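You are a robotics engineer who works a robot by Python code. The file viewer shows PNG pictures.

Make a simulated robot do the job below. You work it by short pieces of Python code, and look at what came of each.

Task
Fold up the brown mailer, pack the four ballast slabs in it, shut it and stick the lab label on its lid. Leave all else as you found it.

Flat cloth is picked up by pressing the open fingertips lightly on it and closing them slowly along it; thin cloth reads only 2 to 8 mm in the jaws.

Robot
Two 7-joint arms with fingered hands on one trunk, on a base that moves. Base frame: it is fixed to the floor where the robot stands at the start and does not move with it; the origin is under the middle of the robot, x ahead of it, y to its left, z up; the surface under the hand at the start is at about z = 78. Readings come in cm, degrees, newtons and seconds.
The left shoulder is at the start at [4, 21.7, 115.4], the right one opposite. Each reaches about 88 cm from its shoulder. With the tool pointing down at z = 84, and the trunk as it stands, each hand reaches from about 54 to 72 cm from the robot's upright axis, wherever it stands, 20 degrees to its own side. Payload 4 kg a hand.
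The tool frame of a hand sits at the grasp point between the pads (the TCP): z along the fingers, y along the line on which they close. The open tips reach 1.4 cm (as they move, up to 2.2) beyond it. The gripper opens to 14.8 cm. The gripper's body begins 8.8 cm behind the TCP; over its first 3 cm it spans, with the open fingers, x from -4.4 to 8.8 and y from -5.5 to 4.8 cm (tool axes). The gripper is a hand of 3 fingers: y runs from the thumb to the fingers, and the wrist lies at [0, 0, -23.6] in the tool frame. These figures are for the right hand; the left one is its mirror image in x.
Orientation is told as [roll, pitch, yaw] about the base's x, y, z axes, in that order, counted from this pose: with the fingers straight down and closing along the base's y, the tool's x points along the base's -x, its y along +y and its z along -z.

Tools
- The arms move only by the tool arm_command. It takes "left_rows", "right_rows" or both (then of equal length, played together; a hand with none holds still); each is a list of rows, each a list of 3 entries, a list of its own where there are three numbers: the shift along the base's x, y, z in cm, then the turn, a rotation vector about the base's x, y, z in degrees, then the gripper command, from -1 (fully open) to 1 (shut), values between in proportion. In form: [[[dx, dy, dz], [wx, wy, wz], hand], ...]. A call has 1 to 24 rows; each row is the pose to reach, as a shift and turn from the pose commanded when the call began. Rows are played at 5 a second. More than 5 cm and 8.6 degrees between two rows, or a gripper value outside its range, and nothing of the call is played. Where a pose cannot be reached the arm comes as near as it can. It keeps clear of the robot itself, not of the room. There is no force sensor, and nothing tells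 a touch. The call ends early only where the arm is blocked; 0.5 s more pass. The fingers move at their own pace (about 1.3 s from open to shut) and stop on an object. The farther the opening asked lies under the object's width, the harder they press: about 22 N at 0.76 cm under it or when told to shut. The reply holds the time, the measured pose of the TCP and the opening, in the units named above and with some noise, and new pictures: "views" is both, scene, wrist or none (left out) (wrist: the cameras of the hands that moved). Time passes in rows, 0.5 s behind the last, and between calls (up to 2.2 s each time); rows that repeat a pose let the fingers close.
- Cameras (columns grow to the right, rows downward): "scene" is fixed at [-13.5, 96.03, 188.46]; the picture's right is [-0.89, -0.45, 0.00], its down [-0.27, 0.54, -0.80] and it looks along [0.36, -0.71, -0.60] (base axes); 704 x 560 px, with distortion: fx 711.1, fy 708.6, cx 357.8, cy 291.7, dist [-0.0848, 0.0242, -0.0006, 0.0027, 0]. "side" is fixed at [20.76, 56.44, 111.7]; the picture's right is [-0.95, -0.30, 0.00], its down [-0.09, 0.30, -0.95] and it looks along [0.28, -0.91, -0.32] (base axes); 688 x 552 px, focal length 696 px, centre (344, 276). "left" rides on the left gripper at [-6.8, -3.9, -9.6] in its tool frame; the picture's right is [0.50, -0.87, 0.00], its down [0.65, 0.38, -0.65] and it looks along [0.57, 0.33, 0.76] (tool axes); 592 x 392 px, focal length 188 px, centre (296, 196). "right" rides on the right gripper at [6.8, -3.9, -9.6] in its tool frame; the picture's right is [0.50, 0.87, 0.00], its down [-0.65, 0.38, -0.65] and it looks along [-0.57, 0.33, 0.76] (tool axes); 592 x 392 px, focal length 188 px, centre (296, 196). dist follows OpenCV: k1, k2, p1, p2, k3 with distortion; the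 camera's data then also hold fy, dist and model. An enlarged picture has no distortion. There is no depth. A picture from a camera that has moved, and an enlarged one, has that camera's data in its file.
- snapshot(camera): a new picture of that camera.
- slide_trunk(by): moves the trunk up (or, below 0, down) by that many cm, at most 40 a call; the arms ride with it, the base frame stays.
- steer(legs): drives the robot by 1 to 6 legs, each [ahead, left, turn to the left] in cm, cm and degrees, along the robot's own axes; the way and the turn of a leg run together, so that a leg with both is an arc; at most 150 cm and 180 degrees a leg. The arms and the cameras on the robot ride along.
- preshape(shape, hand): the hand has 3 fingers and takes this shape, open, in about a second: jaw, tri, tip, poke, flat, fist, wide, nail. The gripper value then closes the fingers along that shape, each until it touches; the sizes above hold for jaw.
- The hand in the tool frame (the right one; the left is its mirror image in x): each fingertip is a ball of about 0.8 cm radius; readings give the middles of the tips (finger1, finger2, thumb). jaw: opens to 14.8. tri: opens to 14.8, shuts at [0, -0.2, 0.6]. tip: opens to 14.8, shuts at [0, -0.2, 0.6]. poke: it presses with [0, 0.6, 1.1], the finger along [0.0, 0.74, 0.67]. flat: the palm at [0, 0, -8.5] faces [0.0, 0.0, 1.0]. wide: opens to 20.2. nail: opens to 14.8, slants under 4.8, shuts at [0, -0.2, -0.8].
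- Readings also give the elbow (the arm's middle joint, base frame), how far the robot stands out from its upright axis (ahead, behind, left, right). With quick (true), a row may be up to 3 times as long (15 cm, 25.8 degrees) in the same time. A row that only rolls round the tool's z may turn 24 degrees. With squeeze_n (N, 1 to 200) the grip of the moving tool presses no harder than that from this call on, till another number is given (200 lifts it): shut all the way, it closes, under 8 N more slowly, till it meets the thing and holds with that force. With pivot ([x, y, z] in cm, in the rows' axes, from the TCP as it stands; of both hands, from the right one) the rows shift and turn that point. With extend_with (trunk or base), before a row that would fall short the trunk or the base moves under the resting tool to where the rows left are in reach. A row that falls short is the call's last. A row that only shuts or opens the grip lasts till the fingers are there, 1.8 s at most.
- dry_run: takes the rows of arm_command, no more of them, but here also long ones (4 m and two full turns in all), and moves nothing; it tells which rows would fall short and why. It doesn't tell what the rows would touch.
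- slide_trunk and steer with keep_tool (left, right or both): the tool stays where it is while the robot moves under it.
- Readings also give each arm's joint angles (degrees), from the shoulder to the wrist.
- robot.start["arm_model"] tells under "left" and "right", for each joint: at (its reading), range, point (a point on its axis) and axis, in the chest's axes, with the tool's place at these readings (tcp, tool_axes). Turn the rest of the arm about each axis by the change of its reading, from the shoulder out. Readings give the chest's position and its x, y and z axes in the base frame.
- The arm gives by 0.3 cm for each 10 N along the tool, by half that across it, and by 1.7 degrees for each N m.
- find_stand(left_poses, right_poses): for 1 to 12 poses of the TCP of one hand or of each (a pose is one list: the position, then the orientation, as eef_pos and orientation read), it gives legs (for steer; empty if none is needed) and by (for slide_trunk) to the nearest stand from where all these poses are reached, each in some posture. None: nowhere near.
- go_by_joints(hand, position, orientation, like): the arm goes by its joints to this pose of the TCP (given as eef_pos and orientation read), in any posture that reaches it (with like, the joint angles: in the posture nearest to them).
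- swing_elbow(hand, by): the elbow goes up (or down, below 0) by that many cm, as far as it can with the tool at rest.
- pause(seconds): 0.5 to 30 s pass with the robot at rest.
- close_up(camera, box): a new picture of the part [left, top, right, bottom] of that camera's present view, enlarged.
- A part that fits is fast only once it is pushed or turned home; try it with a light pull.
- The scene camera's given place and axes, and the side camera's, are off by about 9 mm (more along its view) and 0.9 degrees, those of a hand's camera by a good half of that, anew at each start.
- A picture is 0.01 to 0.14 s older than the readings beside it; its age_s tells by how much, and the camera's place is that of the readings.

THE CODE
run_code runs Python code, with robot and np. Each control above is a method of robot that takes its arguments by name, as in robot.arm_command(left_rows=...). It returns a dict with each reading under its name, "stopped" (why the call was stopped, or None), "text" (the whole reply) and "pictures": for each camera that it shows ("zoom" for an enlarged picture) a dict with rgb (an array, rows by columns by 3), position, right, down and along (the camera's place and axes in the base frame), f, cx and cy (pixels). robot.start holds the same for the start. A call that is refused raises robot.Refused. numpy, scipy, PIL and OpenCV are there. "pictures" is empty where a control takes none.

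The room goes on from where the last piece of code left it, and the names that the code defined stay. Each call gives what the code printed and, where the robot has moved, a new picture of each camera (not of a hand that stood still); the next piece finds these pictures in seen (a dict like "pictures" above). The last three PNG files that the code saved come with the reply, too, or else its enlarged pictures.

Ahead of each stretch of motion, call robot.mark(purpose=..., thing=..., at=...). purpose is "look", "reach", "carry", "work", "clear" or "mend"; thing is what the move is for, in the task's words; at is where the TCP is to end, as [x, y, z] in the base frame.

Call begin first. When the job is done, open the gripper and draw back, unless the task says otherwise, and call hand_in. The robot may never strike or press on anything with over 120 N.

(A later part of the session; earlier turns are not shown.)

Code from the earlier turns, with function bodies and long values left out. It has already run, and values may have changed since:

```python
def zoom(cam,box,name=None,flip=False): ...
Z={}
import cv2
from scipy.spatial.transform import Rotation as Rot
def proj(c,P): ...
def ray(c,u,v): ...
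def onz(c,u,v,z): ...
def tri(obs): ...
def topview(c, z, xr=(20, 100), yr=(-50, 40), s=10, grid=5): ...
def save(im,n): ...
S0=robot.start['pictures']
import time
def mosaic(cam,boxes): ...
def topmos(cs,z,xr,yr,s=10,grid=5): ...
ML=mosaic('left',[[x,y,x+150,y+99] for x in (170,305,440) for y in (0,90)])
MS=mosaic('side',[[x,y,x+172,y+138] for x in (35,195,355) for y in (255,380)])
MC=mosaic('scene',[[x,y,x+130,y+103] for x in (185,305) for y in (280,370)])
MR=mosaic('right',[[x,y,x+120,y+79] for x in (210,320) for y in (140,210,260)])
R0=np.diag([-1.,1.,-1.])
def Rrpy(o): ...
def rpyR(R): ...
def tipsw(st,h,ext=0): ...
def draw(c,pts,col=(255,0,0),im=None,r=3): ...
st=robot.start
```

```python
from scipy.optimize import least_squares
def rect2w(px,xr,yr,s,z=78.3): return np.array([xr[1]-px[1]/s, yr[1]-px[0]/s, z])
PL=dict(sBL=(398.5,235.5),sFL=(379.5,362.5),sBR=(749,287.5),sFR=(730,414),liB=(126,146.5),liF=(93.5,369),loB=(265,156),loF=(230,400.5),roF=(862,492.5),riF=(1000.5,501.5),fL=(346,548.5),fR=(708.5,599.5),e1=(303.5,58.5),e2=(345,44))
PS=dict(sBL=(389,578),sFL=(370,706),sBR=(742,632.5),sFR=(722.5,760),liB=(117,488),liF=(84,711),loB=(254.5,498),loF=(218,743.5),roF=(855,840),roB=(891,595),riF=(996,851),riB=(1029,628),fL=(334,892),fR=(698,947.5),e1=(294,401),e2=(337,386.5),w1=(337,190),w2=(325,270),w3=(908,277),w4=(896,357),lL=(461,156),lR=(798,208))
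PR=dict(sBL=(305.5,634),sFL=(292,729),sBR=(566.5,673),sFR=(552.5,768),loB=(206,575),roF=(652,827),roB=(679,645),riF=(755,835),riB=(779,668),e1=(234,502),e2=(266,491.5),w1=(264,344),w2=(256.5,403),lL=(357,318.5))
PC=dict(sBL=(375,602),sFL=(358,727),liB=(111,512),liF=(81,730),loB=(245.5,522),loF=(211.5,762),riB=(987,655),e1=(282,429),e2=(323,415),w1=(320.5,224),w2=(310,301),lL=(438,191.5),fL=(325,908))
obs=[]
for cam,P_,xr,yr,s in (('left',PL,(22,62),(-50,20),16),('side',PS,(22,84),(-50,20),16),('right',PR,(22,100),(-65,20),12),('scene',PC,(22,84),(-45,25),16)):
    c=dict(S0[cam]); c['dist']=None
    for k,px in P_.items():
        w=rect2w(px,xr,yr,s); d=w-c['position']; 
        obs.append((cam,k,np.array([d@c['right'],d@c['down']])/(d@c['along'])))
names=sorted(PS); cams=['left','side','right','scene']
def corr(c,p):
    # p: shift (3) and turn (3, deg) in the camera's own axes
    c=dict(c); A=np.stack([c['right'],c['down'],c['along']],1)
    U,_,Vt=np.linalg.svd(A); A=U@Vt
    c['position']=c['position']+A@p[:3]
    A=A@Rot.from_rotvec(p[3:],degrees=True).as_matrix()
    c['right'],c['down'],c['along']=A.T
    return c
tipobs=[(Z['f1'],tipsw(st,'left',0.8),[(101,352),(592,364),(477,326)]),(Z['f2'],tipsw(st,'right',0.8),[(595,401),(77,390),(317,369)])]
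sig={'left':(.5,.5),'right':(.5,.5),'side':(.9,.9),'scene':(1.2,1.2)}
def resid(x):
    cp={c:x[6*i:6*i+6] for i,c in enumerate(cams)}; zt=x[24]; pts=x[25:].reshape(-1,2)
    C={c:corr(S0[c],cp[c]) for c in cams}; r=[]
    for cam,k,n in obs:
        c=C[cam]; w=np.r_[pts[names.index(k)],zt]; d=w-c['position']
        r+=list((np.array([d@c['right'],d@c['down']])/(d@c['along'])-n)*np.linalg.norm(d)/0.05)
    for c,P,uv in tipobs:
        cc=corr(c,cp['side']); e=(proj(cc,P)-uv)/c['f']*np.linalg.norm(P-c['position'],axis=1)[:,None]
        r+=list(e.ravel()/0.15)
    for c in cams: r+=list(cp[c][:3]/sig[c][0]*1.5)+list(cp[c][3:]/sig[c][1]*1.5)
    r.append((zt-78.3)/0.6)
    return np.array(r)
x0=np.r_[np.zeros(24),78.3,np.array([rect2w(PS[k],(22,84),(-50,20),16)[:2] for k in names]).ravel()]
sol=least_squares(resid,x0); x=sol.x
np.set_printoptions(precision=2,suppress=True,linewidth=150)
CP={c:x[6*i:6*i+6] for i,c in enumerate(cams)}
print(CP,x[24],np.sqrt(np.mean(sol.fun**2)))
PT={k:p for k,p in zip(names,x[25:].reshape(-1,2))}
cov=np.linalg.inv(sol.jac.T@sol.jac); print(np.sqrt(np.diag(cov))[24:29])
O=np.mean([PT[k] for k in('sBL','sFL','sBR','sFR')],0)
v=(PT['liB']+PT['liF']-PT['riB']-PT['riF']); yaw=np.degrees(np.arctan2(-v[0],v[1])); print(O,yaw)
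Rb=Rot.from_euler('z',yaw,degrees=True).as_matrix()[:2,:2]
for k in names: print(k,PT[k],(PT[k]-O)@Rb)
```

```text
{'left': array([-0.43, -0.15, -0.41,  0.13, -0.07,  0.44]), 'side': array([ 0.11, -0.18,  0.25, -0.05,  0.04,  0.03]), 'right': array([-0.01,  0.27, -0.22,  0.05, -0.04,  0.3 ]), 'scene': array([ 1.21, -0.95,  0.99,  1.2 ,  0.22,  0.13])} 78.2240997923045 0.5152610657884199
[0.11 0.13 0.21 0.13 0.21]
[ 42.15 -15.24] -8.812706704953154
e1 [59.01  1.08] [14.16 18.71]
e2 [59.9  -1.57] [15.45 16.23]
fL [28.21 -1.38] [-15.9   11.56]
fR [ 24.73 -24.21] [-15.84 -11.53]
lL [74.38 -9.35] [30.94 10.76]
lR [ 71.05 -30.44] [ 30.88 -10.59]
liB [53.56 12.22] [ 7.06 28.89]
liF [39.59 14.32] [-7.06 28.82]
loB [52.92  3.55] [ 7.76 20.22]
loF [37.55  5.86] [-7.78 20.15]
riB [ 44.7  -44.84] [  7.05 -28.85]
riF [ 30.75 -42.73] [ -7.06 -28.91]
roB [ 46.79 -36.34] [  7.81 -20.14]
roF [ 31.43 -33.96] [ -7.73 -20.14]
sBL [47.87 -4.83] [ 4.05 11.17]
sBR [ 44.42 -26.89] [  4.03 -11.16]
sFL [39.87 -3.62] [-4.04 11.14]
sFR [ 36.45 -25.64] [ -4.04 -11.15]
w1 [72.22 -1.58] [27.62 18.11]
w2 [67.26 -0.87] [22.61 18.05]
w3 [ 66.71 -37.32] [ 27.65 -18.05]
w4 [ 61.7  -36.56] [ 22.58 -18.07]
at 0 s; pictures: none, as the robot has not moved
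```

```python
def K(c,cam): return corr(c,CP[cam])
def Rz(a): return Rot.from_euler('z',a,degrees=True).as_matrix()
def planeview(cs,org,ex,ey,xr,yr,s=16,grid=1,lab=2):
    # picture: up=+ex, left=+ey
    xs=xr[1]-(np.arange(int((xr[1]-xr[0])*s))+.5)/s; ys=yr[1]-(np.arange(int((yr[1]-yr[0])*s))+.5)/s
    X,Y=np.meshgrid(xs,ys,indexing='ij'); P=np.asarray(org)+X[...,None]*np.asarray(ex)+Y[...,None]*np.asarray(ey)
    out=np.zeros(X.shape+(3,),np.uint8)
    for c in cs:
        uv=proj(c,P).astype(np.float32); h,w=c['rgb'].shape[:2]
        m=(uv[...,0]>1)&(uv[...,0]<w-1)&(uv[...,1]>1)&(uv[...,1]<h-1)
        im=cv2.remap(c['rgb'],uv[...,0]-0.5,uv[...,1]-0.5,cv2.INTER_CUBIC)
        out[m]=im[m]
    out=np.clip(out.astype(float)*1.3,0,255).astype(np.uint8)
    if grid:
        o=out.copy()
        for x in np.arange(np.ceil(xr[0]/grid)*grid,xr[1],grid):
            r=int(round((xr[1]-x)*s)); cv2.line(o,(0,r),(o.shape[1],r),(0,255,255),1)
        for y in np.arange(np.ceil(yr[0]/grid)*grid,yr[1],grid):
            r=int(round((yr[1]-y)*s)); cv2.line(o,(r,0),(r,o.shape[0]),(0,255,255),1)
        out=cv2.addWeighted(out,0.88,o,0.12,0)
        for x in np.arange(np.ceil(xr[0]/lab)*lab,xr[1],lab):
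            cv2.putText(out,'%g'%x,(2,int((xr[1]-x)*s)+4),0,0.4,(255,255,0),1)
        for y in np.arange(np.ceil(yr[0]/lab)*lab,yr[1],lab):
            cv2.putText(out,'%g'%y,(int((yr[1]-y)*s)-8,12),0,0.4,(255,255,0),1)
    return out
ZT=77.93
B0=np.r_[O,ZT]; RB0=Rz(yaw)
save(planeview([K(c,'left') for c in ML],B0+[0,0,.3],RB0[:,0],RB0[:,1],(-18,18),(0,31),30),'a.png')
save(planeview([K(c,'side') for c in MS],B0+[0,0,.3],RB0[:,0],RB0[:,1],(6,40),(-20,20),28),'b.png')
save(planeview([K(S0['scene'],'scene')],B0,RB0[:,0],RB0[:,1],(-30,60),(-110,45),7,5,10),'c.png')
```

```text
at 0 s; pictures: a.png, b.png, c.png
```

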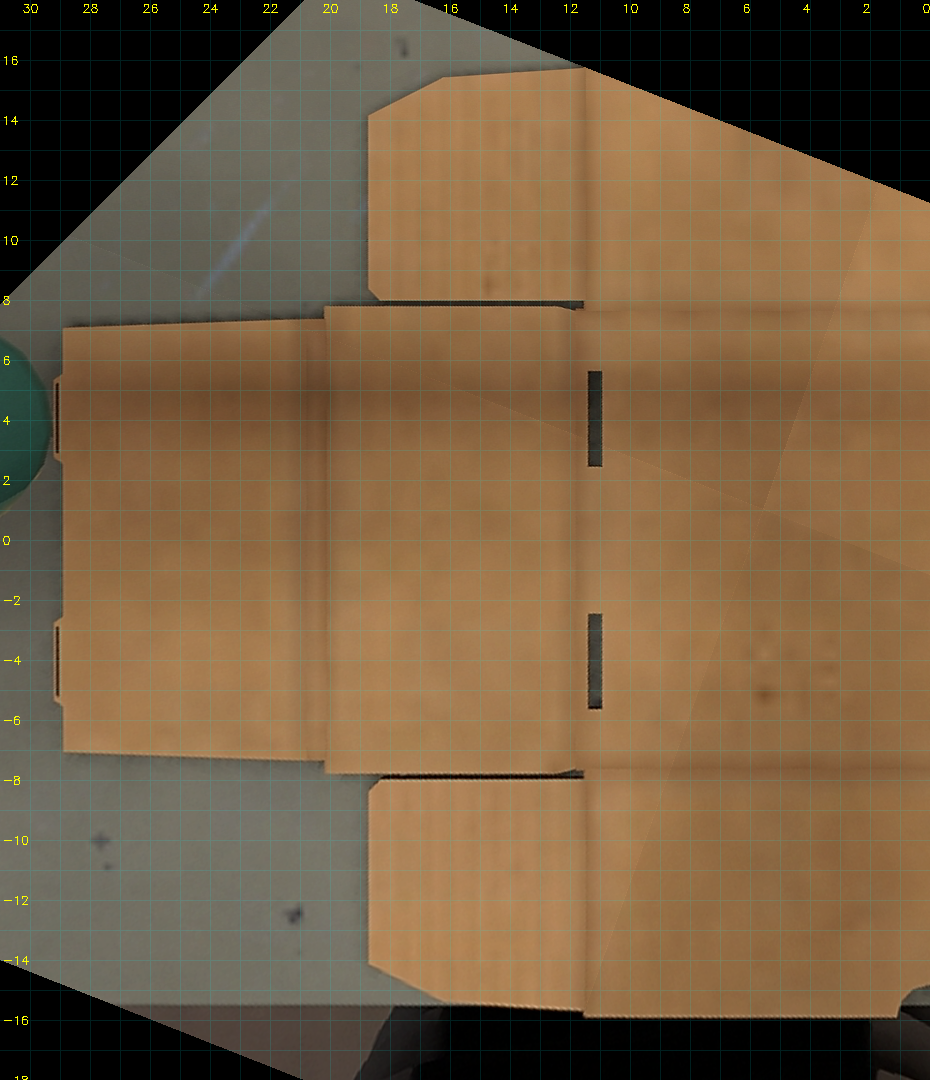

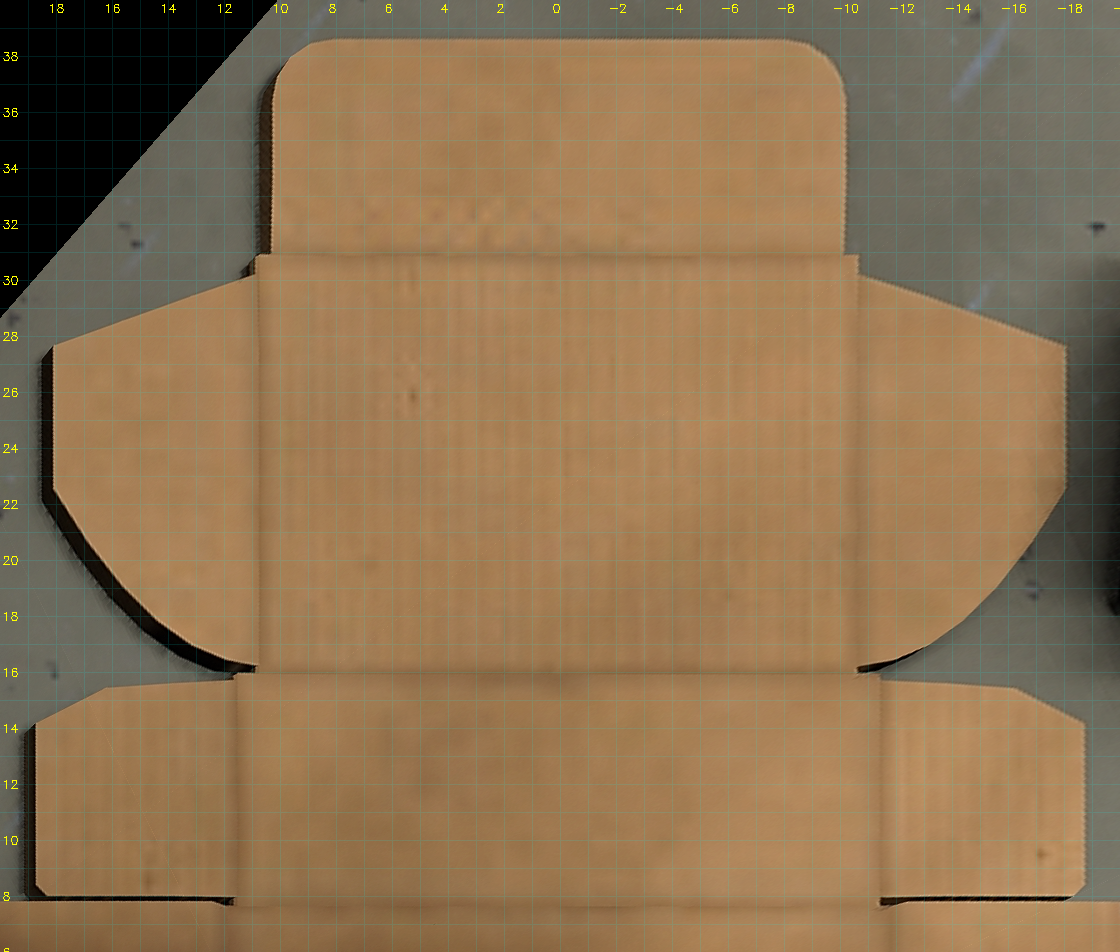

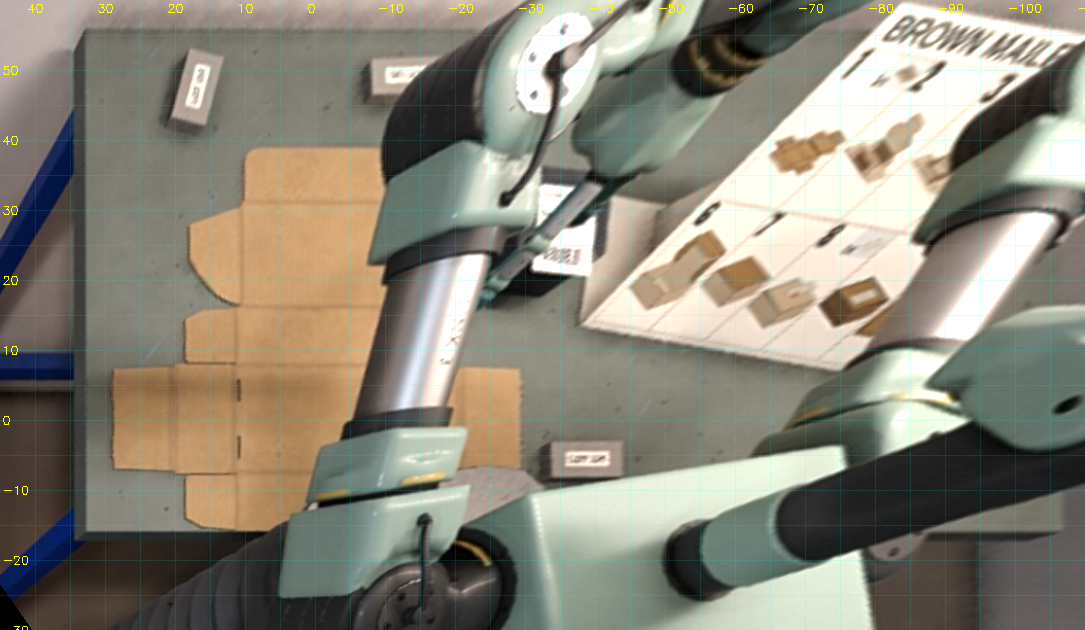

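```python
MR2=mosaic('right',[[x,y,x+99,y+66] for x in (205,270) for y in (140,205,250)])
MS2=mosaic('side',[[65,215,180,307],[140,195,255,287],[430,215,545,307],[235,185,360,285]])
MC2=mosaic('scene',[[110,285,230,380],[400,250,520,345]])
save(planeview([K(c,'right') for c in MR2],B0+[0,0,1.8],RB0[:,0],RB0[:,1],(-14,58),(-50,26),13,2,4),'a.png')
save(planeview([K(c,'side') for c in MS2],B0+[0,0,1.8],RB0[:,0],RB0[:,1],(-14,58),(-50,26),13,2,4),'b.png')
save(planeview([K(c,'scene') for c in MC2],B0+[0,0,1.8],RB0[:,0],RB0[:,1],(-14,58),(-50,26),13,2,4),'c.png')
AM=robot.start['arm_model']
def fk(h,q,full=False):
    m=AM[h]; R=np.eye(3); t=np.zeros(3); pts=[]; axs=[]
    for i in range(7):
        p=np.array(m['point'][i]); a=np.array(m['axis'][i]); a=a/np.linalg.norm(a)
        pts.append(R@p+t); axs.append(R@a)
        Ri=Rot.from_rotvec(a*np.radians(q[i]-m['at'][i])).as_matrix()
        t=R@(p-Ri@p)+t; R=R@Ri
    P=R@np.array(m['tcp'])+t; RR=R@np.array(m['tool_axes']).T
    return (P,RR,np.array(pts),np.array(axs)) if full else (P,RR)
for h in('left','right'):
    P,RR,pts,axs=fk(h,np.zeros(7),True); print(h,P,'\n',RR,'\n',pts,'\n',axs)
```

```text
left [  3.9   21.72 -87.82] 
 [[ 0.  1.  0.]
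 [ 1. -0. -0.]
 [-0.  0. -1.]] 
 [[  3.52  14.89   0.07]
 [  3.52  21.9    0.06]
 [  3.56  21.88 -10.91]
 [  6.68  21.82 -36.45]
 [  3.71  21.81 -45.36]
 [  3.8   21.76 -64.25]
 [  3.82  21.75 -69.75]] 
 [[ 0.   -1.    0.  ]
 [ 1.   -0.    0.  ]
 [-0.    0.    1.  ]
 [-0.   -1.    0.  ]
 [-0.    0.    1.  ]
 [-0.   -0.86  0.5 ]
 [-0.    0.    1.  ]]
right [  3.89 -21.6  -87.72] 
 [[ 0.  1.  0.]
 [ 1.  0. -0.]
 [-0.  0. -1.]] 
 [[  3.52 -14.39   0.13]
 [  3.51 -21.41   0.15]
 [  3.57 -21.43 -10.81]
 [  6.68 -21.49 -36.36]
 [  3.71 -21.51 -45.26]
 [  3.79 -21.55 -64.15]
 [  3.81 -21.56 -69.65]] 
 [[ 0.   -1.    0.  ]
 [-1.    0.   -0.  ]
 [ 0.   -0.   -1.  ]
 [ 0.   -1.    0.  ]
 [ 0.   -0.   -1.  ]
 [ 0.   -0.87 -0.5 ]
 [ 0.   -0.   -1.  ]]
at 0 s; pictures: a.png, b.png, c.png
```

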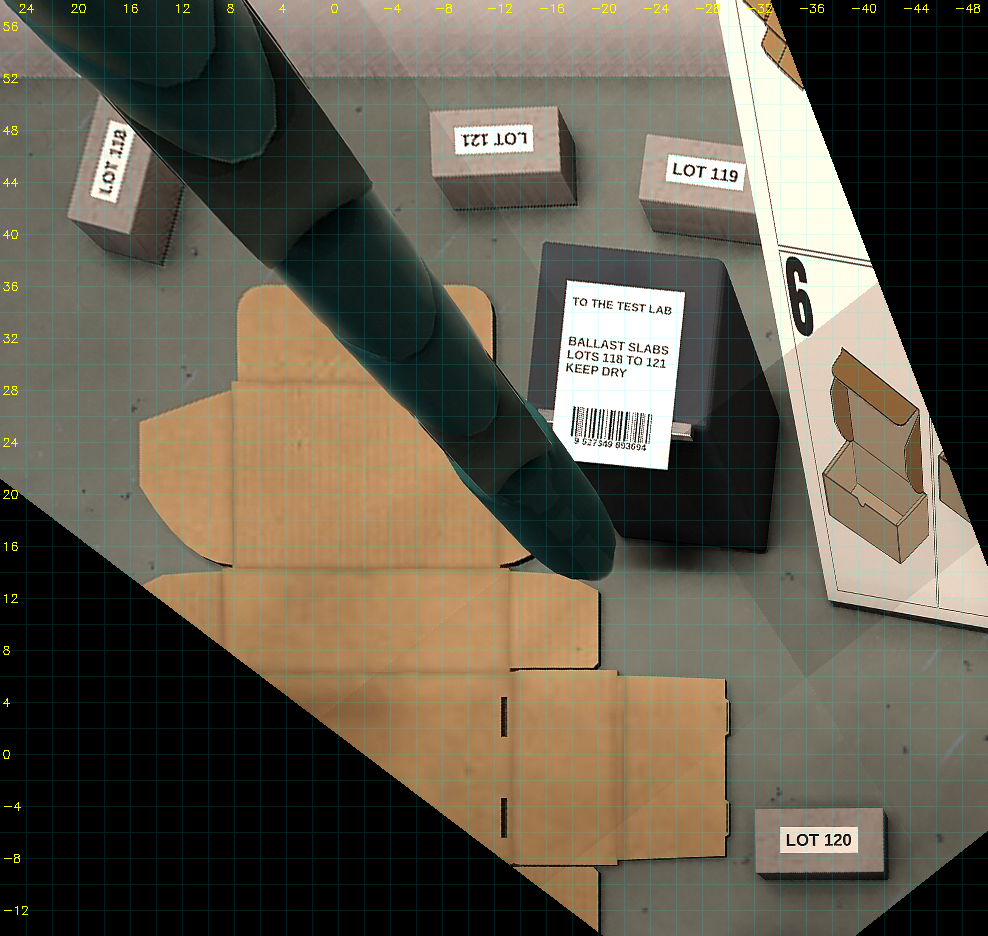

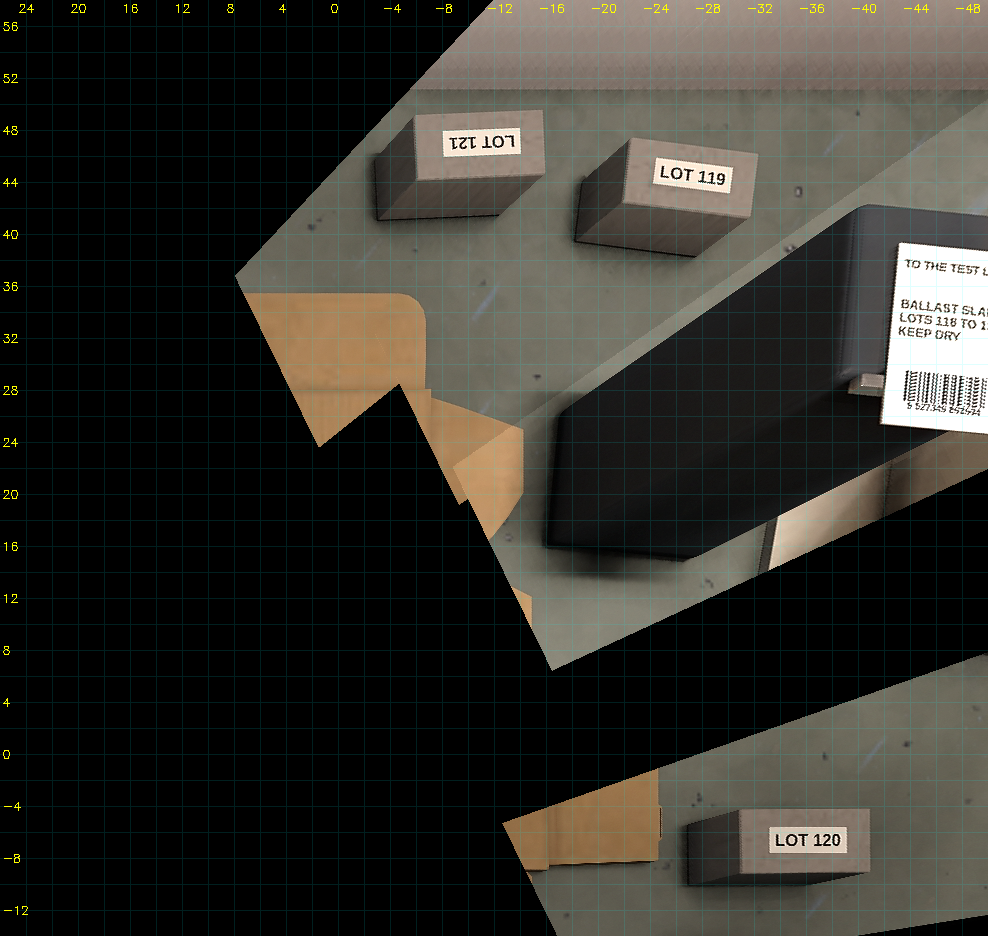

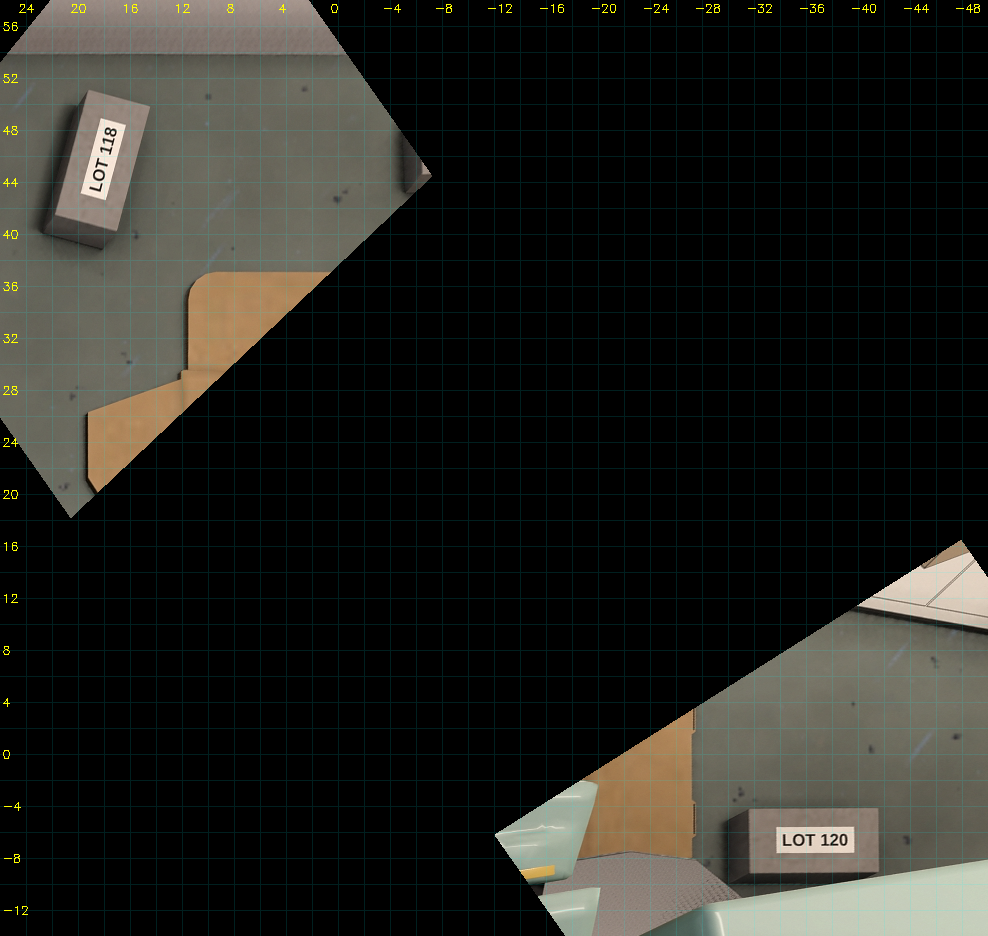

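```python
def nrm(a): a=np.asarray(a,float); return a/np.linalg.norm(a)
def Rax(ax,a): return Rot.from_rotvec(nrm(ax)*a,degrees=True).as_matrix()
def Rzy(z,y):
    z=nrm(z); y=np.asarray(y,float); y=nrm(y-z*(y@z)); return np.stack([np.cross(y,z),y,z],1)
U,V,H=np.eye(3)
def T2W(p,R=None):
    w=B0+RB0@np.asarray(p,float)
    return w if R is None else (w,RB0@R)
def W2T(p,R=None):
    t=(np.asarray(p,float)-B0)@RB0
    return t if R is None else (t,RB0.T@R)
def _rod(a,t):
    Kx=np.array([[0,-a[2],a[1]],[a[2],0,-a[0]],[-a[1],a[0],0]]); return np.eye(3)+np.sin(t)*Kx+(1-np.cos(t))*Kx@Kx
AMP={h:(np.array(AM[h]['point']),np.array([nrm(a) for a in AM[h]['axis']]),np.array(AM[h]['at']),np.array(AM[h]['range']),np.array(AM[h]['tcp']),np.array(AM[h]['tool_axes']).T) for h in AM}
def fk(h,q,full=False):
    p_,a_,at,rg,tcp,ta=AMP[h]; R=np.eye(3); t=np.zeros(3); pts=np.zeros((7,3)); axs=np.zeros((7,3))
    dq=np.radians(np.asarray(q)-at)
    for i in range(7):
        pts[i]=R@p_[i]+t; axs[i]=R@a_[i]; Ri=_rod(a_[i],dq[i]); t=R@(p_[i]-Ri@p_[i])+t; R=R@Ri
    P=R@tcp+t; RR=R@ta
    return (P,RR,pts,axs) if full else (P,RR)
def ik(h,P,R,q0,it=60,marg=3):
    rg=AMP[h][3]; q=np.array(q0,float); mid=rg.mean(1); half=(rg[:,1]-rg[:,0])/2
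    for k in range(it):
        p,r,pts,axs=fk(h,q,True)
        e=np.r_[P-p,20*Rot.from_matrix(R@r.T).as_rotvec()]
        if np.linalg.norm(e)<0.03 and k>3: break
        J=np.vstack([np.cross(axs,p-pts).T,20*axs.T])
        w=np.ones(7)
        for _ in range(3):
            Jw=J*w; Ji=Jw.T@np.linalg.inv(Jw@Jw.T+1.0*np.eye(6))
            g=-0.15*((q-mid)/half)**5*(k<it-15)
            dq=w*(Ji@e+(np.eye(7)-Ji@Jw)@g)
            bad=((q<=rg[:,0]+marg+1e-6)&(dq<0))|((q>=rg[:,1]-marg-1e-6)&(dq>0))
            if not bad.any(): break
            w[bad]=0
        dq=np.degrees(dq); m=np.abs(dq).max()
        if m>15: dq*=15/m
        q=np.clip(q+dq,rg[:,0]+marg,rg[:,1]-marg)
    p,r,pts,axs=fk(h,q,True)
    return q,np.linalg.norm(np.r_[P-p,20*Rot.from_matrix(R@r.T).as_rotvec()]),pts
def chestT(stand):  # stand: u,v,heading (table frame), chest z (base frame)
    Rc=Rz(stand[2]); return np.array([stand[0],stand[1],stand[3]-ZT])+Rc@[0.44,-0.39,0],Rc
def chain(h,stand,poses,q0=None,show=True):
    c,Rc=chestT(stand); q=AMP[h][2] if q0 is None else q0; out=[]
    for p,R in poses:
        q,e,pts=ik(h,(np.asarray(p)-c)@Rc,Rc.T@R,q); el=c+Rc@pts[3]
        out.append((q,e,el))
        if show: print(h,np.round(p,1),'err %.1f'%e,np.round(q),'elbow',np.round(el))
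    return out
print('robot now',W2T([0.14,0.22,ZT]),0.1-yaw)
SH=np.array([-3,23.5,0])
def backpose(a,sh=SH,r=5.8,ip=None):
    ip=min(a/90,1)*25 if ip is None else ip
    Ra=Rax(-V,a); e=Ra@U; n=Ra@H
    return sh+np.array([7.6,11.4,.12])+r*e, Rzy(-V*np.cos(np.radians(ip))-e*np.sin(np.radians(ip)),-n)
def frontpose(a,sh=SH,r=6.2,ip=45):
    Ra=Rax(V,a); e=Ra@-U; n=Ra@H
    return sh+np.array([-7.6,11.0,.12])+r*e, Rzy(-V*np.cos(np.radians(ip))-e*np.sin(np.radians(ip)),n)
Rlean=Rax(-V,48)@Rzy(-H,-U)
LP=[([0,30,25],Rzy(-H,V)),([8,40,12],Rzy(-H-V,V))]+[backpose(a) for a in(0,30,60,90,125,90)]+[frontpose(a) for a in(60,0,45,90,125,90)]
LP+=[(SH+[0,27,-3],Rzy(-V,H)),(SH+[0,24,9],Rzy(-V-H*.7,H)),(SH+[0,14,14],Rzy(-H,-V)),(SH+[0,11,4],Rzy(-H,-V))]
RP=[([0,-25,20],Rzy(-H,V-U)),([0,-3,1],Rlean),(SH+[0,-3,1],Rlean),(SH+[0,-3,1],Rax(U,15)@Rzy(-H,-U))]
for stand in([-52,30,-20,108],[-50,32,-25,115]):
    print(stand); chain('left',stand,LP); chain('right',stand,RP)
```

```text
robot now [-43.88   8.85   0.  ] 8.912706704953154
[-52, 30, -20, 108]
left [ 0 30 25] err 0.0 [ 118.   35.  -99.   94. -107.  118.  -51.] elbow [-8. 56. 44.]
left [ 8 40 12] err 0.0 [ 80.  67. -79.  92. -79.  73. -75.] elbow [-14.  74.  28.]
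left [10.4 34.9  0.1] err 0.0 [  43.   47.  -59.   54.  -36.   82. -137.] elbow [-14.  66.  12.]
left [ 9.6 34.9  3. ] err 0.0 [  47.   48.  -55.   55.  -50.   89. -161.] elbow [-13.  66.  13.]
left [ 7.5 34.9  5.1] err 0.0 [  40.   50.  -38.   72.  -70.   85. -169.] elbow [-15.  68.  13.]
left [ 4.6 34.9  5.9] err 0.2 [  28.   53.  -22.   96.  -90.   74. -169.] elbow [-19.  71.  11.]
left [ 1.3 34.9  4.9] err 1.4 [  20.   68.  -37.  118.  -90.   26. -169.] elbow [-22.  78.  17.]
left [ 4.6 34.9  5.9] err 0.2 [  28.   53.  -22.   96.  -90.   74. -169.] elbow [-19.  71.  11.]
left [-13.7  34.5   5.5] err 4.6 [  26.   79.  -52.  141. -133.   32. -120.] elbow [-23.  80.  23.]
left [-16.8  34.5   0.1] err 3.2 [ -39.   35.  -11.  130. -161.  -13. -169.] elbow [-50.  74.   5.]
left [-15.   34.5   4.5] err 5.9 [ -18.   68.  -20.  141. -161.   21. -121.] elbow [-31.  81.  16.]
left [-10.6  34.5   6.3] err 0.0 [  33.   70.  -39.  135. -110.   65. -125.] elbow [-20.  77.  19.]
left [-7.  34.5  5.2] err 0.0 [  43.   59.  -46.  104.  -87.   89. -141.] elbow [-16.  72.  17.]
left [-10.6  34.5   6.3] err 0.0 [  36.   71.  -43.  135. -109.   63. -124.] elbow [-20.  77.  20.]
left [-3.  50.5 -3. ] err 0.0 [  13.   67.  -48.   70. -156.  -91. -102.] elbow [-24.  78.  15.]
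left [-3.  47.5  9. ] err 6.2 [ 110.   77. -144.   91. -161.  -71.  -96.] elbow [-19.  78.  31.]
left [-3.  37.5 14. ] err 14.0 [ 117.   22. -144.   61. -161. -126.   -9.] elbow [-7. 49. 44.]
left [-3.  34.5  4. ] err 15.3 [  99.   14. -144.   42. -161. -125.  -16.] elbow [-5. 43. 33.]
right [  0 -25  20] err 1.7 [ 94.   6.  26.  21.  98. 141. -45.] elbow [-24.  -9.  35.]
right [ 0 -3  1] err 0.0 [ 27. -19.  14. 111. 144. 113. -70.] elbow [-35.  12.   1.]
right [-3.  20.5  1. ] err 0.0 [ 16. -17. -34. 116. 127. 112. -28.] elbow [-40.  16.  -2.]
right [-3.  20.5  1. ] err 0.0 [ 52.  -8. -36.  80. 153. 160. -36.] elbow [-25.   5.  10.]
[-50, 32, -25, 115]
left [ 0 30 25] err 0.0 [ 110.   41.  -97.  107. -111.  112.  -37.] elbow [-3. 58. 47.]
left [ 8 40 12] err 0.0 [ 71.  74. -83. 100. -76.  58. -71.] elbow [-12.  76.  33.]
left [10.4 34.9  0.1] err 0.0 [  35.   47.  -60.   50.  -30.   83. -149.] elbow [-12.  65.  16.]
left [ 9.6 34.9  3. ] err 0.0 [  36.   48.  -52.   54.  -46.   86. -169.] elbow [-11.  66.  17.]
left [ 7.5 34.9  5.1] err 0.4 [  20.   42.  -11.   75.  -90.   91. -169.] elbow [-16.  66.  12.]
left [ 4.6 34.9  5.9] err 0.9 [  13.   56.  -19.  100.  -86.   61. -169.] elbow [-18.  74.  17.]
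left [ 1.3 34.9  4.9] err 1.5 [   9.   69.  -40.  117.  -90.   11. -169.] elbow [-19.  78.  23.]
left [ 4.6 34.9  5.9] err 0.9 [  11.   51.  -12.  100.  -94.   67. -169.] elbow [-19.  72.  15.]
left [-13.7  34.5   5.5] err 3.8 [ -20.   62.  -19.  141. -155.   37. -125.] elbow [-27.  80.  19.]
left [-16.8  34.5   0.1] err 3.1 [ -41.   26.  -14.  116. -161.  -29. -169.] elbow [-48.  72.  10.]
left [-15.   34.5   4.5] err 3.5 [ -36.   38.   -7.  141. -161.   34. -154.] elbow [-41.  76.  12.]
left [-10.6  34.5   6.3] err 0.0 [   1.   59.  -14.  137. -127.   72. -129.] elbow [-21.  76.  18.]
left [-7.  34.5  5.2] err 0.0 [  19.   55.  -27.  107.  -98.   89. -142.] elbow [-16.  72.  17.]
left [-10.6  34.5   6.3] err 0.0 [   4.   64.  -22.  137. -125.   64. -125.] elbow [-20.  77.  20.]
left [-3.  50.5 -3. ] err 0.0 [   6.   63.  -51.   63. -149.  -94. -113.] elbow [-21.  77.  19.]
left [-3.  47.5  9. ] err 0.0 [ -31.  109.  -20.  113. -155.  -37. -127.] elbow [-15.  78.  45.]
left [-3.  37.5 14. ] err 3.8 [ -46.  144.   25.  134. -110.   49. -169.] elbow [-7. 58. 56.]
left [-3.  34.5  4. ] err 2.6 [ -63.  144.   30.  126. -116.   46. -169.] elbow [-3. 56. 49.]
right [  0 -25  20] err 1.6 [ 94.   6.  35.   5. 106. 117. -29.] elbow [-25. -10.  42.]
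right [ 0 -3  1] err 15.1 [ 71.  -0.  90.   5. 108.  78. -77.] elbow [-25.  -7.  26.]
right [-3.  20.5  1. ] err 20.9 [ 69. -20.  18.   5. 161.  83. -50.] elbow [-21.   7.  27.]
right [-3.  20.5  1. ] err 8.6 [ 71. -20.  -0.   5. 161. 115. -47.] elbow [-20.   8.  29.]
at 0 s; pictures: none, as the robot has not moved
```

```python
def vrod(a,t):
    a=np.asarray(a,float); Kx=np.array([[0,-a[2],a[1]],[a[2],0,-a[0]],[-a[1],a[0],0]]); t=np.asarray(t)[...,None,None]
    return np.eye(3)+np.sin(t)*Kx+(1-np.cos(t))*(Kx@Kx)
SG={'left':1,'right':-1}; SHO={'left':np.array([3.6,21.85,0.06]),'right':np.array([3.6,-21.45,0.14])}
E0=np.array([3.05,0,-36.5]); F0=np.array([-2.9,0,-27.8]); TZ=np.array([[0,1,0],[1,0,0],[0,0,-1.]])
PSI=np.radians(np.arange(0,360,4.)); RG=np.array(AM['left']['range'])
_q4=np.radians(np.arange(0,170,.25)); _W=E0+vrod([0,-1,0],_q4)@F0; _d=np.linalg.norm(_W,axis=1); _i=np.argmax(_d)
def wrap(a): return (a+180)%360-180
def iks(h,P,R):
    s=SG[h]; W=P-23.55*R[:,2]-SHO[h]; d=np.linalg.norm(W)
    if d>_d[_i] or d<_d[-1]: return None
    q4=np.interp(-d,-_d[_i:],_q4[_i:]); R4=_rod(np.array([0,-1.,0]),q4); W0=E0+R4@F0
    a=W/d; a0=W0/np.linalg.norm(W0); b0=np.array([0,1.,0]); A0=np.stack([a0,b0,np.cross(a0,b0)],1)
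    b=nrm(np.cross(H,a)); A=np.stack([a,b,np.cross(a,b)],1)
    R3=vrod(a,PSI)@A@A0.T
    e=Rot.from_matrix(R3).as_euler('YXZ'); q1,q2,q3=-e[:,0],s*e[:,1],s*e[:,2]
    Rw=np.swapaxes(R3@R4,1,2)@R@TZ.T
    beta=np.arccos(np.clip(Rw[:,2,2],-1,1)); sn=np.sin(beta/2)/0.866; ok=sn<1; out=[]
    for sh in(0,1):
        sq=(q1,q2,q3) if sh==0 else (q1+np.pi,np.pi-q2,q3+np.pi)
        for sg in(1,-1):
            q6=sg*2*np.arcsin(np.clip(sn,0,1)); R6=vrod([0,-.866,.5*s],q6)
            t5=np.arctan2(Rw[:,1,2],Rw[:,0,2])-np.arctan2(R6[:,1,2],R6[:,0,2])
            R7=np.swapaxes(vrod([0,0,1],t5)@R6,1,2)@Rw; t7=np.arctan2(R7[:,1,0],R7[:,0,0])
            out.append(wrap(np.degrees(np.stack([*sq,np.full_like(q1,q4),s*t5,q6,s*t7],1))))
    Q=np.stack(out); m=np.minimum(Q-RG[:,0],RG[:,1]-Q); m[...,3]=np.minimum(Q[...,3]-15,144-Q[...,3])
    m=np.where(ok,m.min(-1),-90)
    return Q,m,SHO[h]+R3@E0,SHO[h]+W
def layer(h,stand,p,R,hmin=10):
    c,Rc=chestT(stand); r=iks(h,(np.asarray(p)-c)@Rc,Rc.T@R)
    if r is None: return None
    Q,m,El,W=r; ET=c+El@Rc.T
    over=(ET[:,0]>-24)&(ET[:,1]<41)
    m=np.minimum(m,np.where(over,(ET[:,2]-hmin)*3,99))
    # keep elbow and forearm off the trunk
    for f in(0,.5,1):
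        X=El*(1-f)+W*f; dd=np.where(X[:,2]>-20,np.hypot(np.maximum(abs(X[:,0])-13,0),np.maximum(abs(X[:,1])-14,0))-7,np.hypot(X[:,0],X[:,1])-31)
        m=np.minimum(m,dd*3)
    return Q,m,ET
def best(h,stand,poses,show=False,dq=28,q0=None,br=(0,1),hmin=10):
    Ls=[]; sc=None; bk=[]
    for i,(p,R) in enumerate(poses):
        L=layer(h,stand,p,R,hmin)
        if L is None:
            if show: print('out of reach',i,p)
            return -200+i
        Q=L[0][list(br)].reshape(-1,7); m=L[1][list(br)].ravel(); Ls.append((Q,m,np.tile(L[2],(len(br),1))))
        if sc is None: sc=m.copy() if q0 is None else np.minimum(m,np.where(np.abs(Q-q0).max(1)<dq,99,-150))
        else:
            D=np.abs(Q[:,None]-Ls[-2][0][None]).max(-1)
            Sx=np.where(D<dq,sc[None]-0.002*D,-150); b=Sx.argmax(1); bk.append(b); sc=np.minimum(Sx.max(1),m)+0.001*m
    if show:
        j=sc.argmax(); idx=[j]
        for b in bk[::-1]: j=b[j]; idx.append(j)
        for i,(L,j) in enumerate(zip(Ls,idx[::-1])):
            if i%show==0 or i==len(Ls)-1: print(i,np.round(poses[i][0],1),np.round(L[0][j]),'m %.0f'%L[1][j],'el',np.round(L[2][j]))
    return sc.max()
def interp(keys,dp=4.,da=8.):
    out=[(np.array(keys[0][0],float),keys[0][1])]
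    for (p0,Ra),(p1,Rb_) in zip(keys[:-1],keys[1:]):
        p0=np.array(p0,float); p1=np.array(p1,float); w=Rot.from_matrix(Rb_@Ra.T).as_rotvec()
        n=max(1,int(np.ceil(max(np.linalg.norm(p1-p0)/dp,np.degrees(np.linalg.norm(w))/da))))
        for k in range(1,n+1): out.append((p0+(p1-p0)*k/n,Rot.from_rotvec(w*k/n).as_matrix()@Ra))
    return out
for h in('left','right'):
    P,R=fk(h,AM[h]['at']); Q,m,El,W=iks(h,P,R); D=np.abs(Q-AM[h]['at']).max(-1); print(Q.reshape(-1,7)[D.argmin()],D.min())
t=time.time()
Lb=interp([backpose(a) for a in(0,30,60,90,125)]); Lf=interp([frontpose(a) for a in(0,45,90,125)])
Ls_=interp([(SH+[0,27,-3],Rzy(-V,H)),(SH+[0,24,9],Rzy(-V-H*.7,H)),(SH+[0,14,14],Rzy(-H,-V)),(SH+[0,11,4],Rzy(-H,-V))])
Rd=interp([([0,-3,1],Rlean),(SH+[0,-3,1],Rlean),(SH+[0,-3,1],Rax(U,15)@Rzy(-H,-U))])
for u in(-50,-58):
  for v in(10,22):
    for hd in(-15,0,15):
      for z in(108,120,130):
        s=[u,v,hd,z]; print(s,[int(best('left',s,X)) for X in(Lb,Lf,Ls_)],int(best('right',s,Rd)))
print(time.time()-t)
```

```text
[ 112.57    0.41  -90.78   83.16 -104.49  112.07  -43.59] 1.6110543786568599
[100.37  25.01  67.02 112.86  27.36 129.74 -98.38] 2.6505175292793695
[-50, 10, -15, 108] [-200, 3, -200] 6
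[-50, 10, -15, 120] [-200, 13, -200] -2
[-50, 10, -15, 130] [-200, 22, -200] -6
[-50, 10, 0, 108] [-200, 5, -200] 12
[-50, 10, 0, 120] [-200, 15, -200] -2
[-50, 10, 0, 130] [-200, 21, -200] -2
[-50, 10, 15, 108] [-200, 10, -200] 1
[-50, 10, 15, 120] [-200, 17, -200] -2
[-50, 10, 15, 130] [-200, -183, -200] -2
[-50, 22, -15, 108] [12, -10, 24] 20
[-50, 22, -15, 120] [-200, 7, -200] -5
[-50, 22, -15, 130] [-200, 8, -200] -5
[-50, 22, 0, 108] [-200, -3, 27] 8
[-50, 22, 0, 120] [-200, 7, -200] -5
[-50, 22, 0, 130] [-200, 8, -200] -5
[-50, 22, 15, 108] [-200, 5, -200] -1
[-50, 22, 15, 120] [-200, 7, -200] -5
[-50, 22, 15, 130] [-200, 7, -200] -5
[-58, 10, -15, 108] [-200, 10, -200] 0
[-58, 10, -15, 120] [-200, 18, -200] -187
[-58, 10, -15, 130] [-200, -183, -200] -189
[-58, 10, 0, 108] [-200, 12, -200] 20
[-58, 10, 0, 120] [-200, 8, -200] 17
[-58, 10, 0, 130] [-200, -184, -200] 10
[-58, 10, 15, 108] [-200, -183, -200] 16
[-58, 10, 15, 120] [-200, -184, -200] 21
[-58, 10, 15, 130] [-200, -186, -200] 21
[-58, 22, -15, 108] [-200, 1, -200] 19
[-58, 22, -15, 120] [-200, 17, -200] 15
[-58, 22, -15, 130] [-200, 22, -200] -187
[-58, 22, 0, 108] [-200, 8, -200] 24
[-58, 22, 0, 120] [-200, 21, -200] 18
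[-58, 22, 0, 130] [-200, -183, -200] 18
[-58, 22, 15, 108] [-200, 13, -200] 12
[-58, 22, 15, 120] [-200, -183, -200] 18
[-58, 22, 15, 130] [-200, -185, -200] 18
6.240336894989014
at 0 s; pictures: none, as the robot has not moved
```

```python
def xf(c,th,keys): return [(np.r_[c,0]+Rz(th)@np.asarray(p,float),Rz(th)@R) for p,R in keys]
Z0=np.zeros(3)
def bp(a): return backpose(a,Z0)
def fp(a,ip0=10,ip1=35): return frontpose(a,Z0,ip=ip0+(ip1-ip0)*min(a/90,1))
kb=[([13.4,24,0],bp(0)[1])]+[bp(a) for a in(0,30,60,90,125,90)]+[([7,17,5.5],bp(90)[1]),([2,10,5],bp(90)[1])]
kf=[([2,10,5],bp(90)[1]),([-8,20,9],Rzy(-V-.3*H,U+H)),([-16,23,0],fp(0)[1])]+[fp(a) for a in(0,45,90,125,90)]+[([-7,17,5.5],fp(90)[1]),([-1,10,5],fp(90)[1])]
ks=[([-1,10,5],fp(90)[1]),([0,32,5],Rzy(-V-.5*H,H+U)),([0,26,-4],Rzy(-V-.3*H,H)),([0,24,9],Rzy(-V-H*.9,H)),([0,14,14],Rzy(-H,-V)),([0,11,4],Rzy(-H,-V))]
kr=[([-1,-3,6],Rlean),([-1,-3,1],Rlean),([0,-3,1],Rax(U,15)@Rzy(-H,-U))]
res=[]; t=time.time()
for th,c in((25,(-2,19)),(40,(0,17.5))):
  A=[interp(xf(c,th,k),5,12) for k in(kb,kf,ks,kr)]
  for u in(-50,-56,-62):
    for v in(8,16,24):
      for hd in(-15,0,15,30):
        for z in(108,118,128):
          s=[u,v,hd,z]; sc=[]
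          for h,X in zip(('left','left','left','right'),A):
              sc.append(int(best(h,s,X,dq=35)))
              if sc[-1]<-5: break
          res.append((min(sc),th,s,sc))
res.sort(key=lambda r:-r[0])
for r in res[:25]: print(r)
print(time.time()-t)
```

```text
(10, 40, [-62, 8, 15, 108], [11, 10, 30, 22])
(8, 25, [-56, 16, 15, 108], [13, 8, 28, 12])
(7, 25, [-62, 16, 0, 108], [7, 11, 28, 25])
(7, 25, [-62, 24, 0, 108], [27, 7, 28, 32])
(6, 25, [-56, 8, 0, 108], [6, 6, 18, 23])
(5, 25, [-50, 8, 15, 108], [12, 5, 19, 10])
(4, 25, [-56, 16, -15, 118], [21, 9, 16, 4])
(3, 25, [-50, 8, -15, 118], [3, 8, 10, 3])
(1, 25, [-56, 16, 0, 108], [29, 1, 22, 24])
(-1, 25, [-50, 16, -15, 118], [21, -1, 4, 5])
(-1, 25, [-50, 16, 0, 118], [25, -1, 13, 5])
(-1, 40, [-56, 8, 15, 108], [30, -1, 21, 24])
(-1, 40, [-56, 8, 30, 108], [10, -1, 20, 12])
(-2, 25, [-50, 8, 0, 108], [16, -2, 14, 22])
(-2, 25, [-50, 16, 15, 108], [26, -2, 22, 1])
(-3, 40, [-56, 8, 0, 108], [20, -3, 12, 15])
(-5, 40, [-62, 16, 15, 108], [28, -5, 23, 32])
(-6, 25, [-50, 8, -15, 108], [6, -6])
(-6, 25, [-56, 16, -15, 108], [20, -6])
(-6, 25, [-56, 24, -15, 118], [24, -6])
(-7, 25, [-50, 16, 0, 108], [17, -7])
(-7, 25, [-56, 24, -15, 108], [15, -7])
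(-7, 25, [-56, 24, 0, 108], [26, -7])
(-7, 25, [-56, 24, 0, 118], [22, -7])
(-7, 25, [-56, 24, 15, 108], [25, -7])
31.53422451019287
at 0 s; pictures: none, as the robot has not moved
```

```python
ML2=mosaic('left',[[60,0,210,99],[170,120,320,219]])
save(np.vstack([planeview([K(c,'left') for c in ML+ML2],B0,RB0[:,0],RB0[:,1],(-22,-10),(0,40),24,1,2),planeview([K(c,'left') for c in ML+ML2],B0,RB0[:,0],RB0[:,1],(8,26),(0,40),24,1,2)]),'a.png')
MS3=mosaic('side',[[0,400,190,552],[250,400,440,552]])
save(planeview([K(c,'side') for c in MS+MS3],B0,RB0[:,0],RB0[:,1],(-22,20),(0,40),20,1,2),'b.png')
th,c=25,(-2.5,20)
Rup=Rzy(-H,-U)
def rpress(lean,side=0):
    R=Rax(U,side)@Rax(-V,lean)@Rup
    return np.array([-1,-2.5,1.05])-R@np.array([0,1.75,0.6]),R
kr=xf((0,0),0,[rpress(0)])+xf(c,th,[rpress(0),rpress(50),rpress(0)])
res=[]; t=time.time()
A=[interp(xf(c,th,k),5,12) for k in(kb,kf,ks)]+[interp(kr,5,12)]
for u in(-54,-57,-60):
    for v in(10,14,18):
      for hd in(0,9,18):
        for z in(104,109,114):
          s=[u,v,hd,z]; sc=[]
          for h,X in zip(('right','left','left','left'),A[3:]+A[:3]):
              sc.append(int(best(h,s,X,dq=35)))
              if sc[-1]<-5: break
          res.append((min(sc),th,s,sc))
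res.sort(key=lambda r:-r[0])
for r in res[:15]: print(r)
print(time.time()-t)
```

```text
(8, 25, [-57, 18, 0, 114], [28, 21, 8, 24])
(8, 25, [-60, 18, 0, 109], [25, 26, 8, 29])
(7, 25, [-54, 14, 0, 114], [25, 21, 7, 21])
(7, 25, [-57, 18, 9, 109], [20, 25, 7, 29])
(7, 25, [-57, 18, 18, 104], [10, 18, 7, 22])
(7, 25, [-60, 18, 9, 104], [23, 22, 7, 22])
(5, 25, [-54, 14, 9, 109], [18, 26, 5, 26])
(5, 25, [-60, 10, 0, 104], [11, 5, 5, 19])
(4, 25, [-54, 14, 18, 104], [8, 24, 4, 22])
(4, 25, [-57, 14, 0, 109], [23, 26, 4, 25])
(4, 25, [-60, 14, 0, 109], [18, 4, 9, 27])
(3, 25, [-57, 10, 9, 104], [25, 3, 6, 20])
(3, 25, [-57, 14, 9, 104], [21, 27, 3, 22])
(3, 25, [-57, 18, 0, 109], [28, 30, 3, 23])
(3, 25, [-60, 14, 0, 104], [19, 28, 3, 22])
22.73225998878479
at 0 s; pictures: a.png, b.png
```

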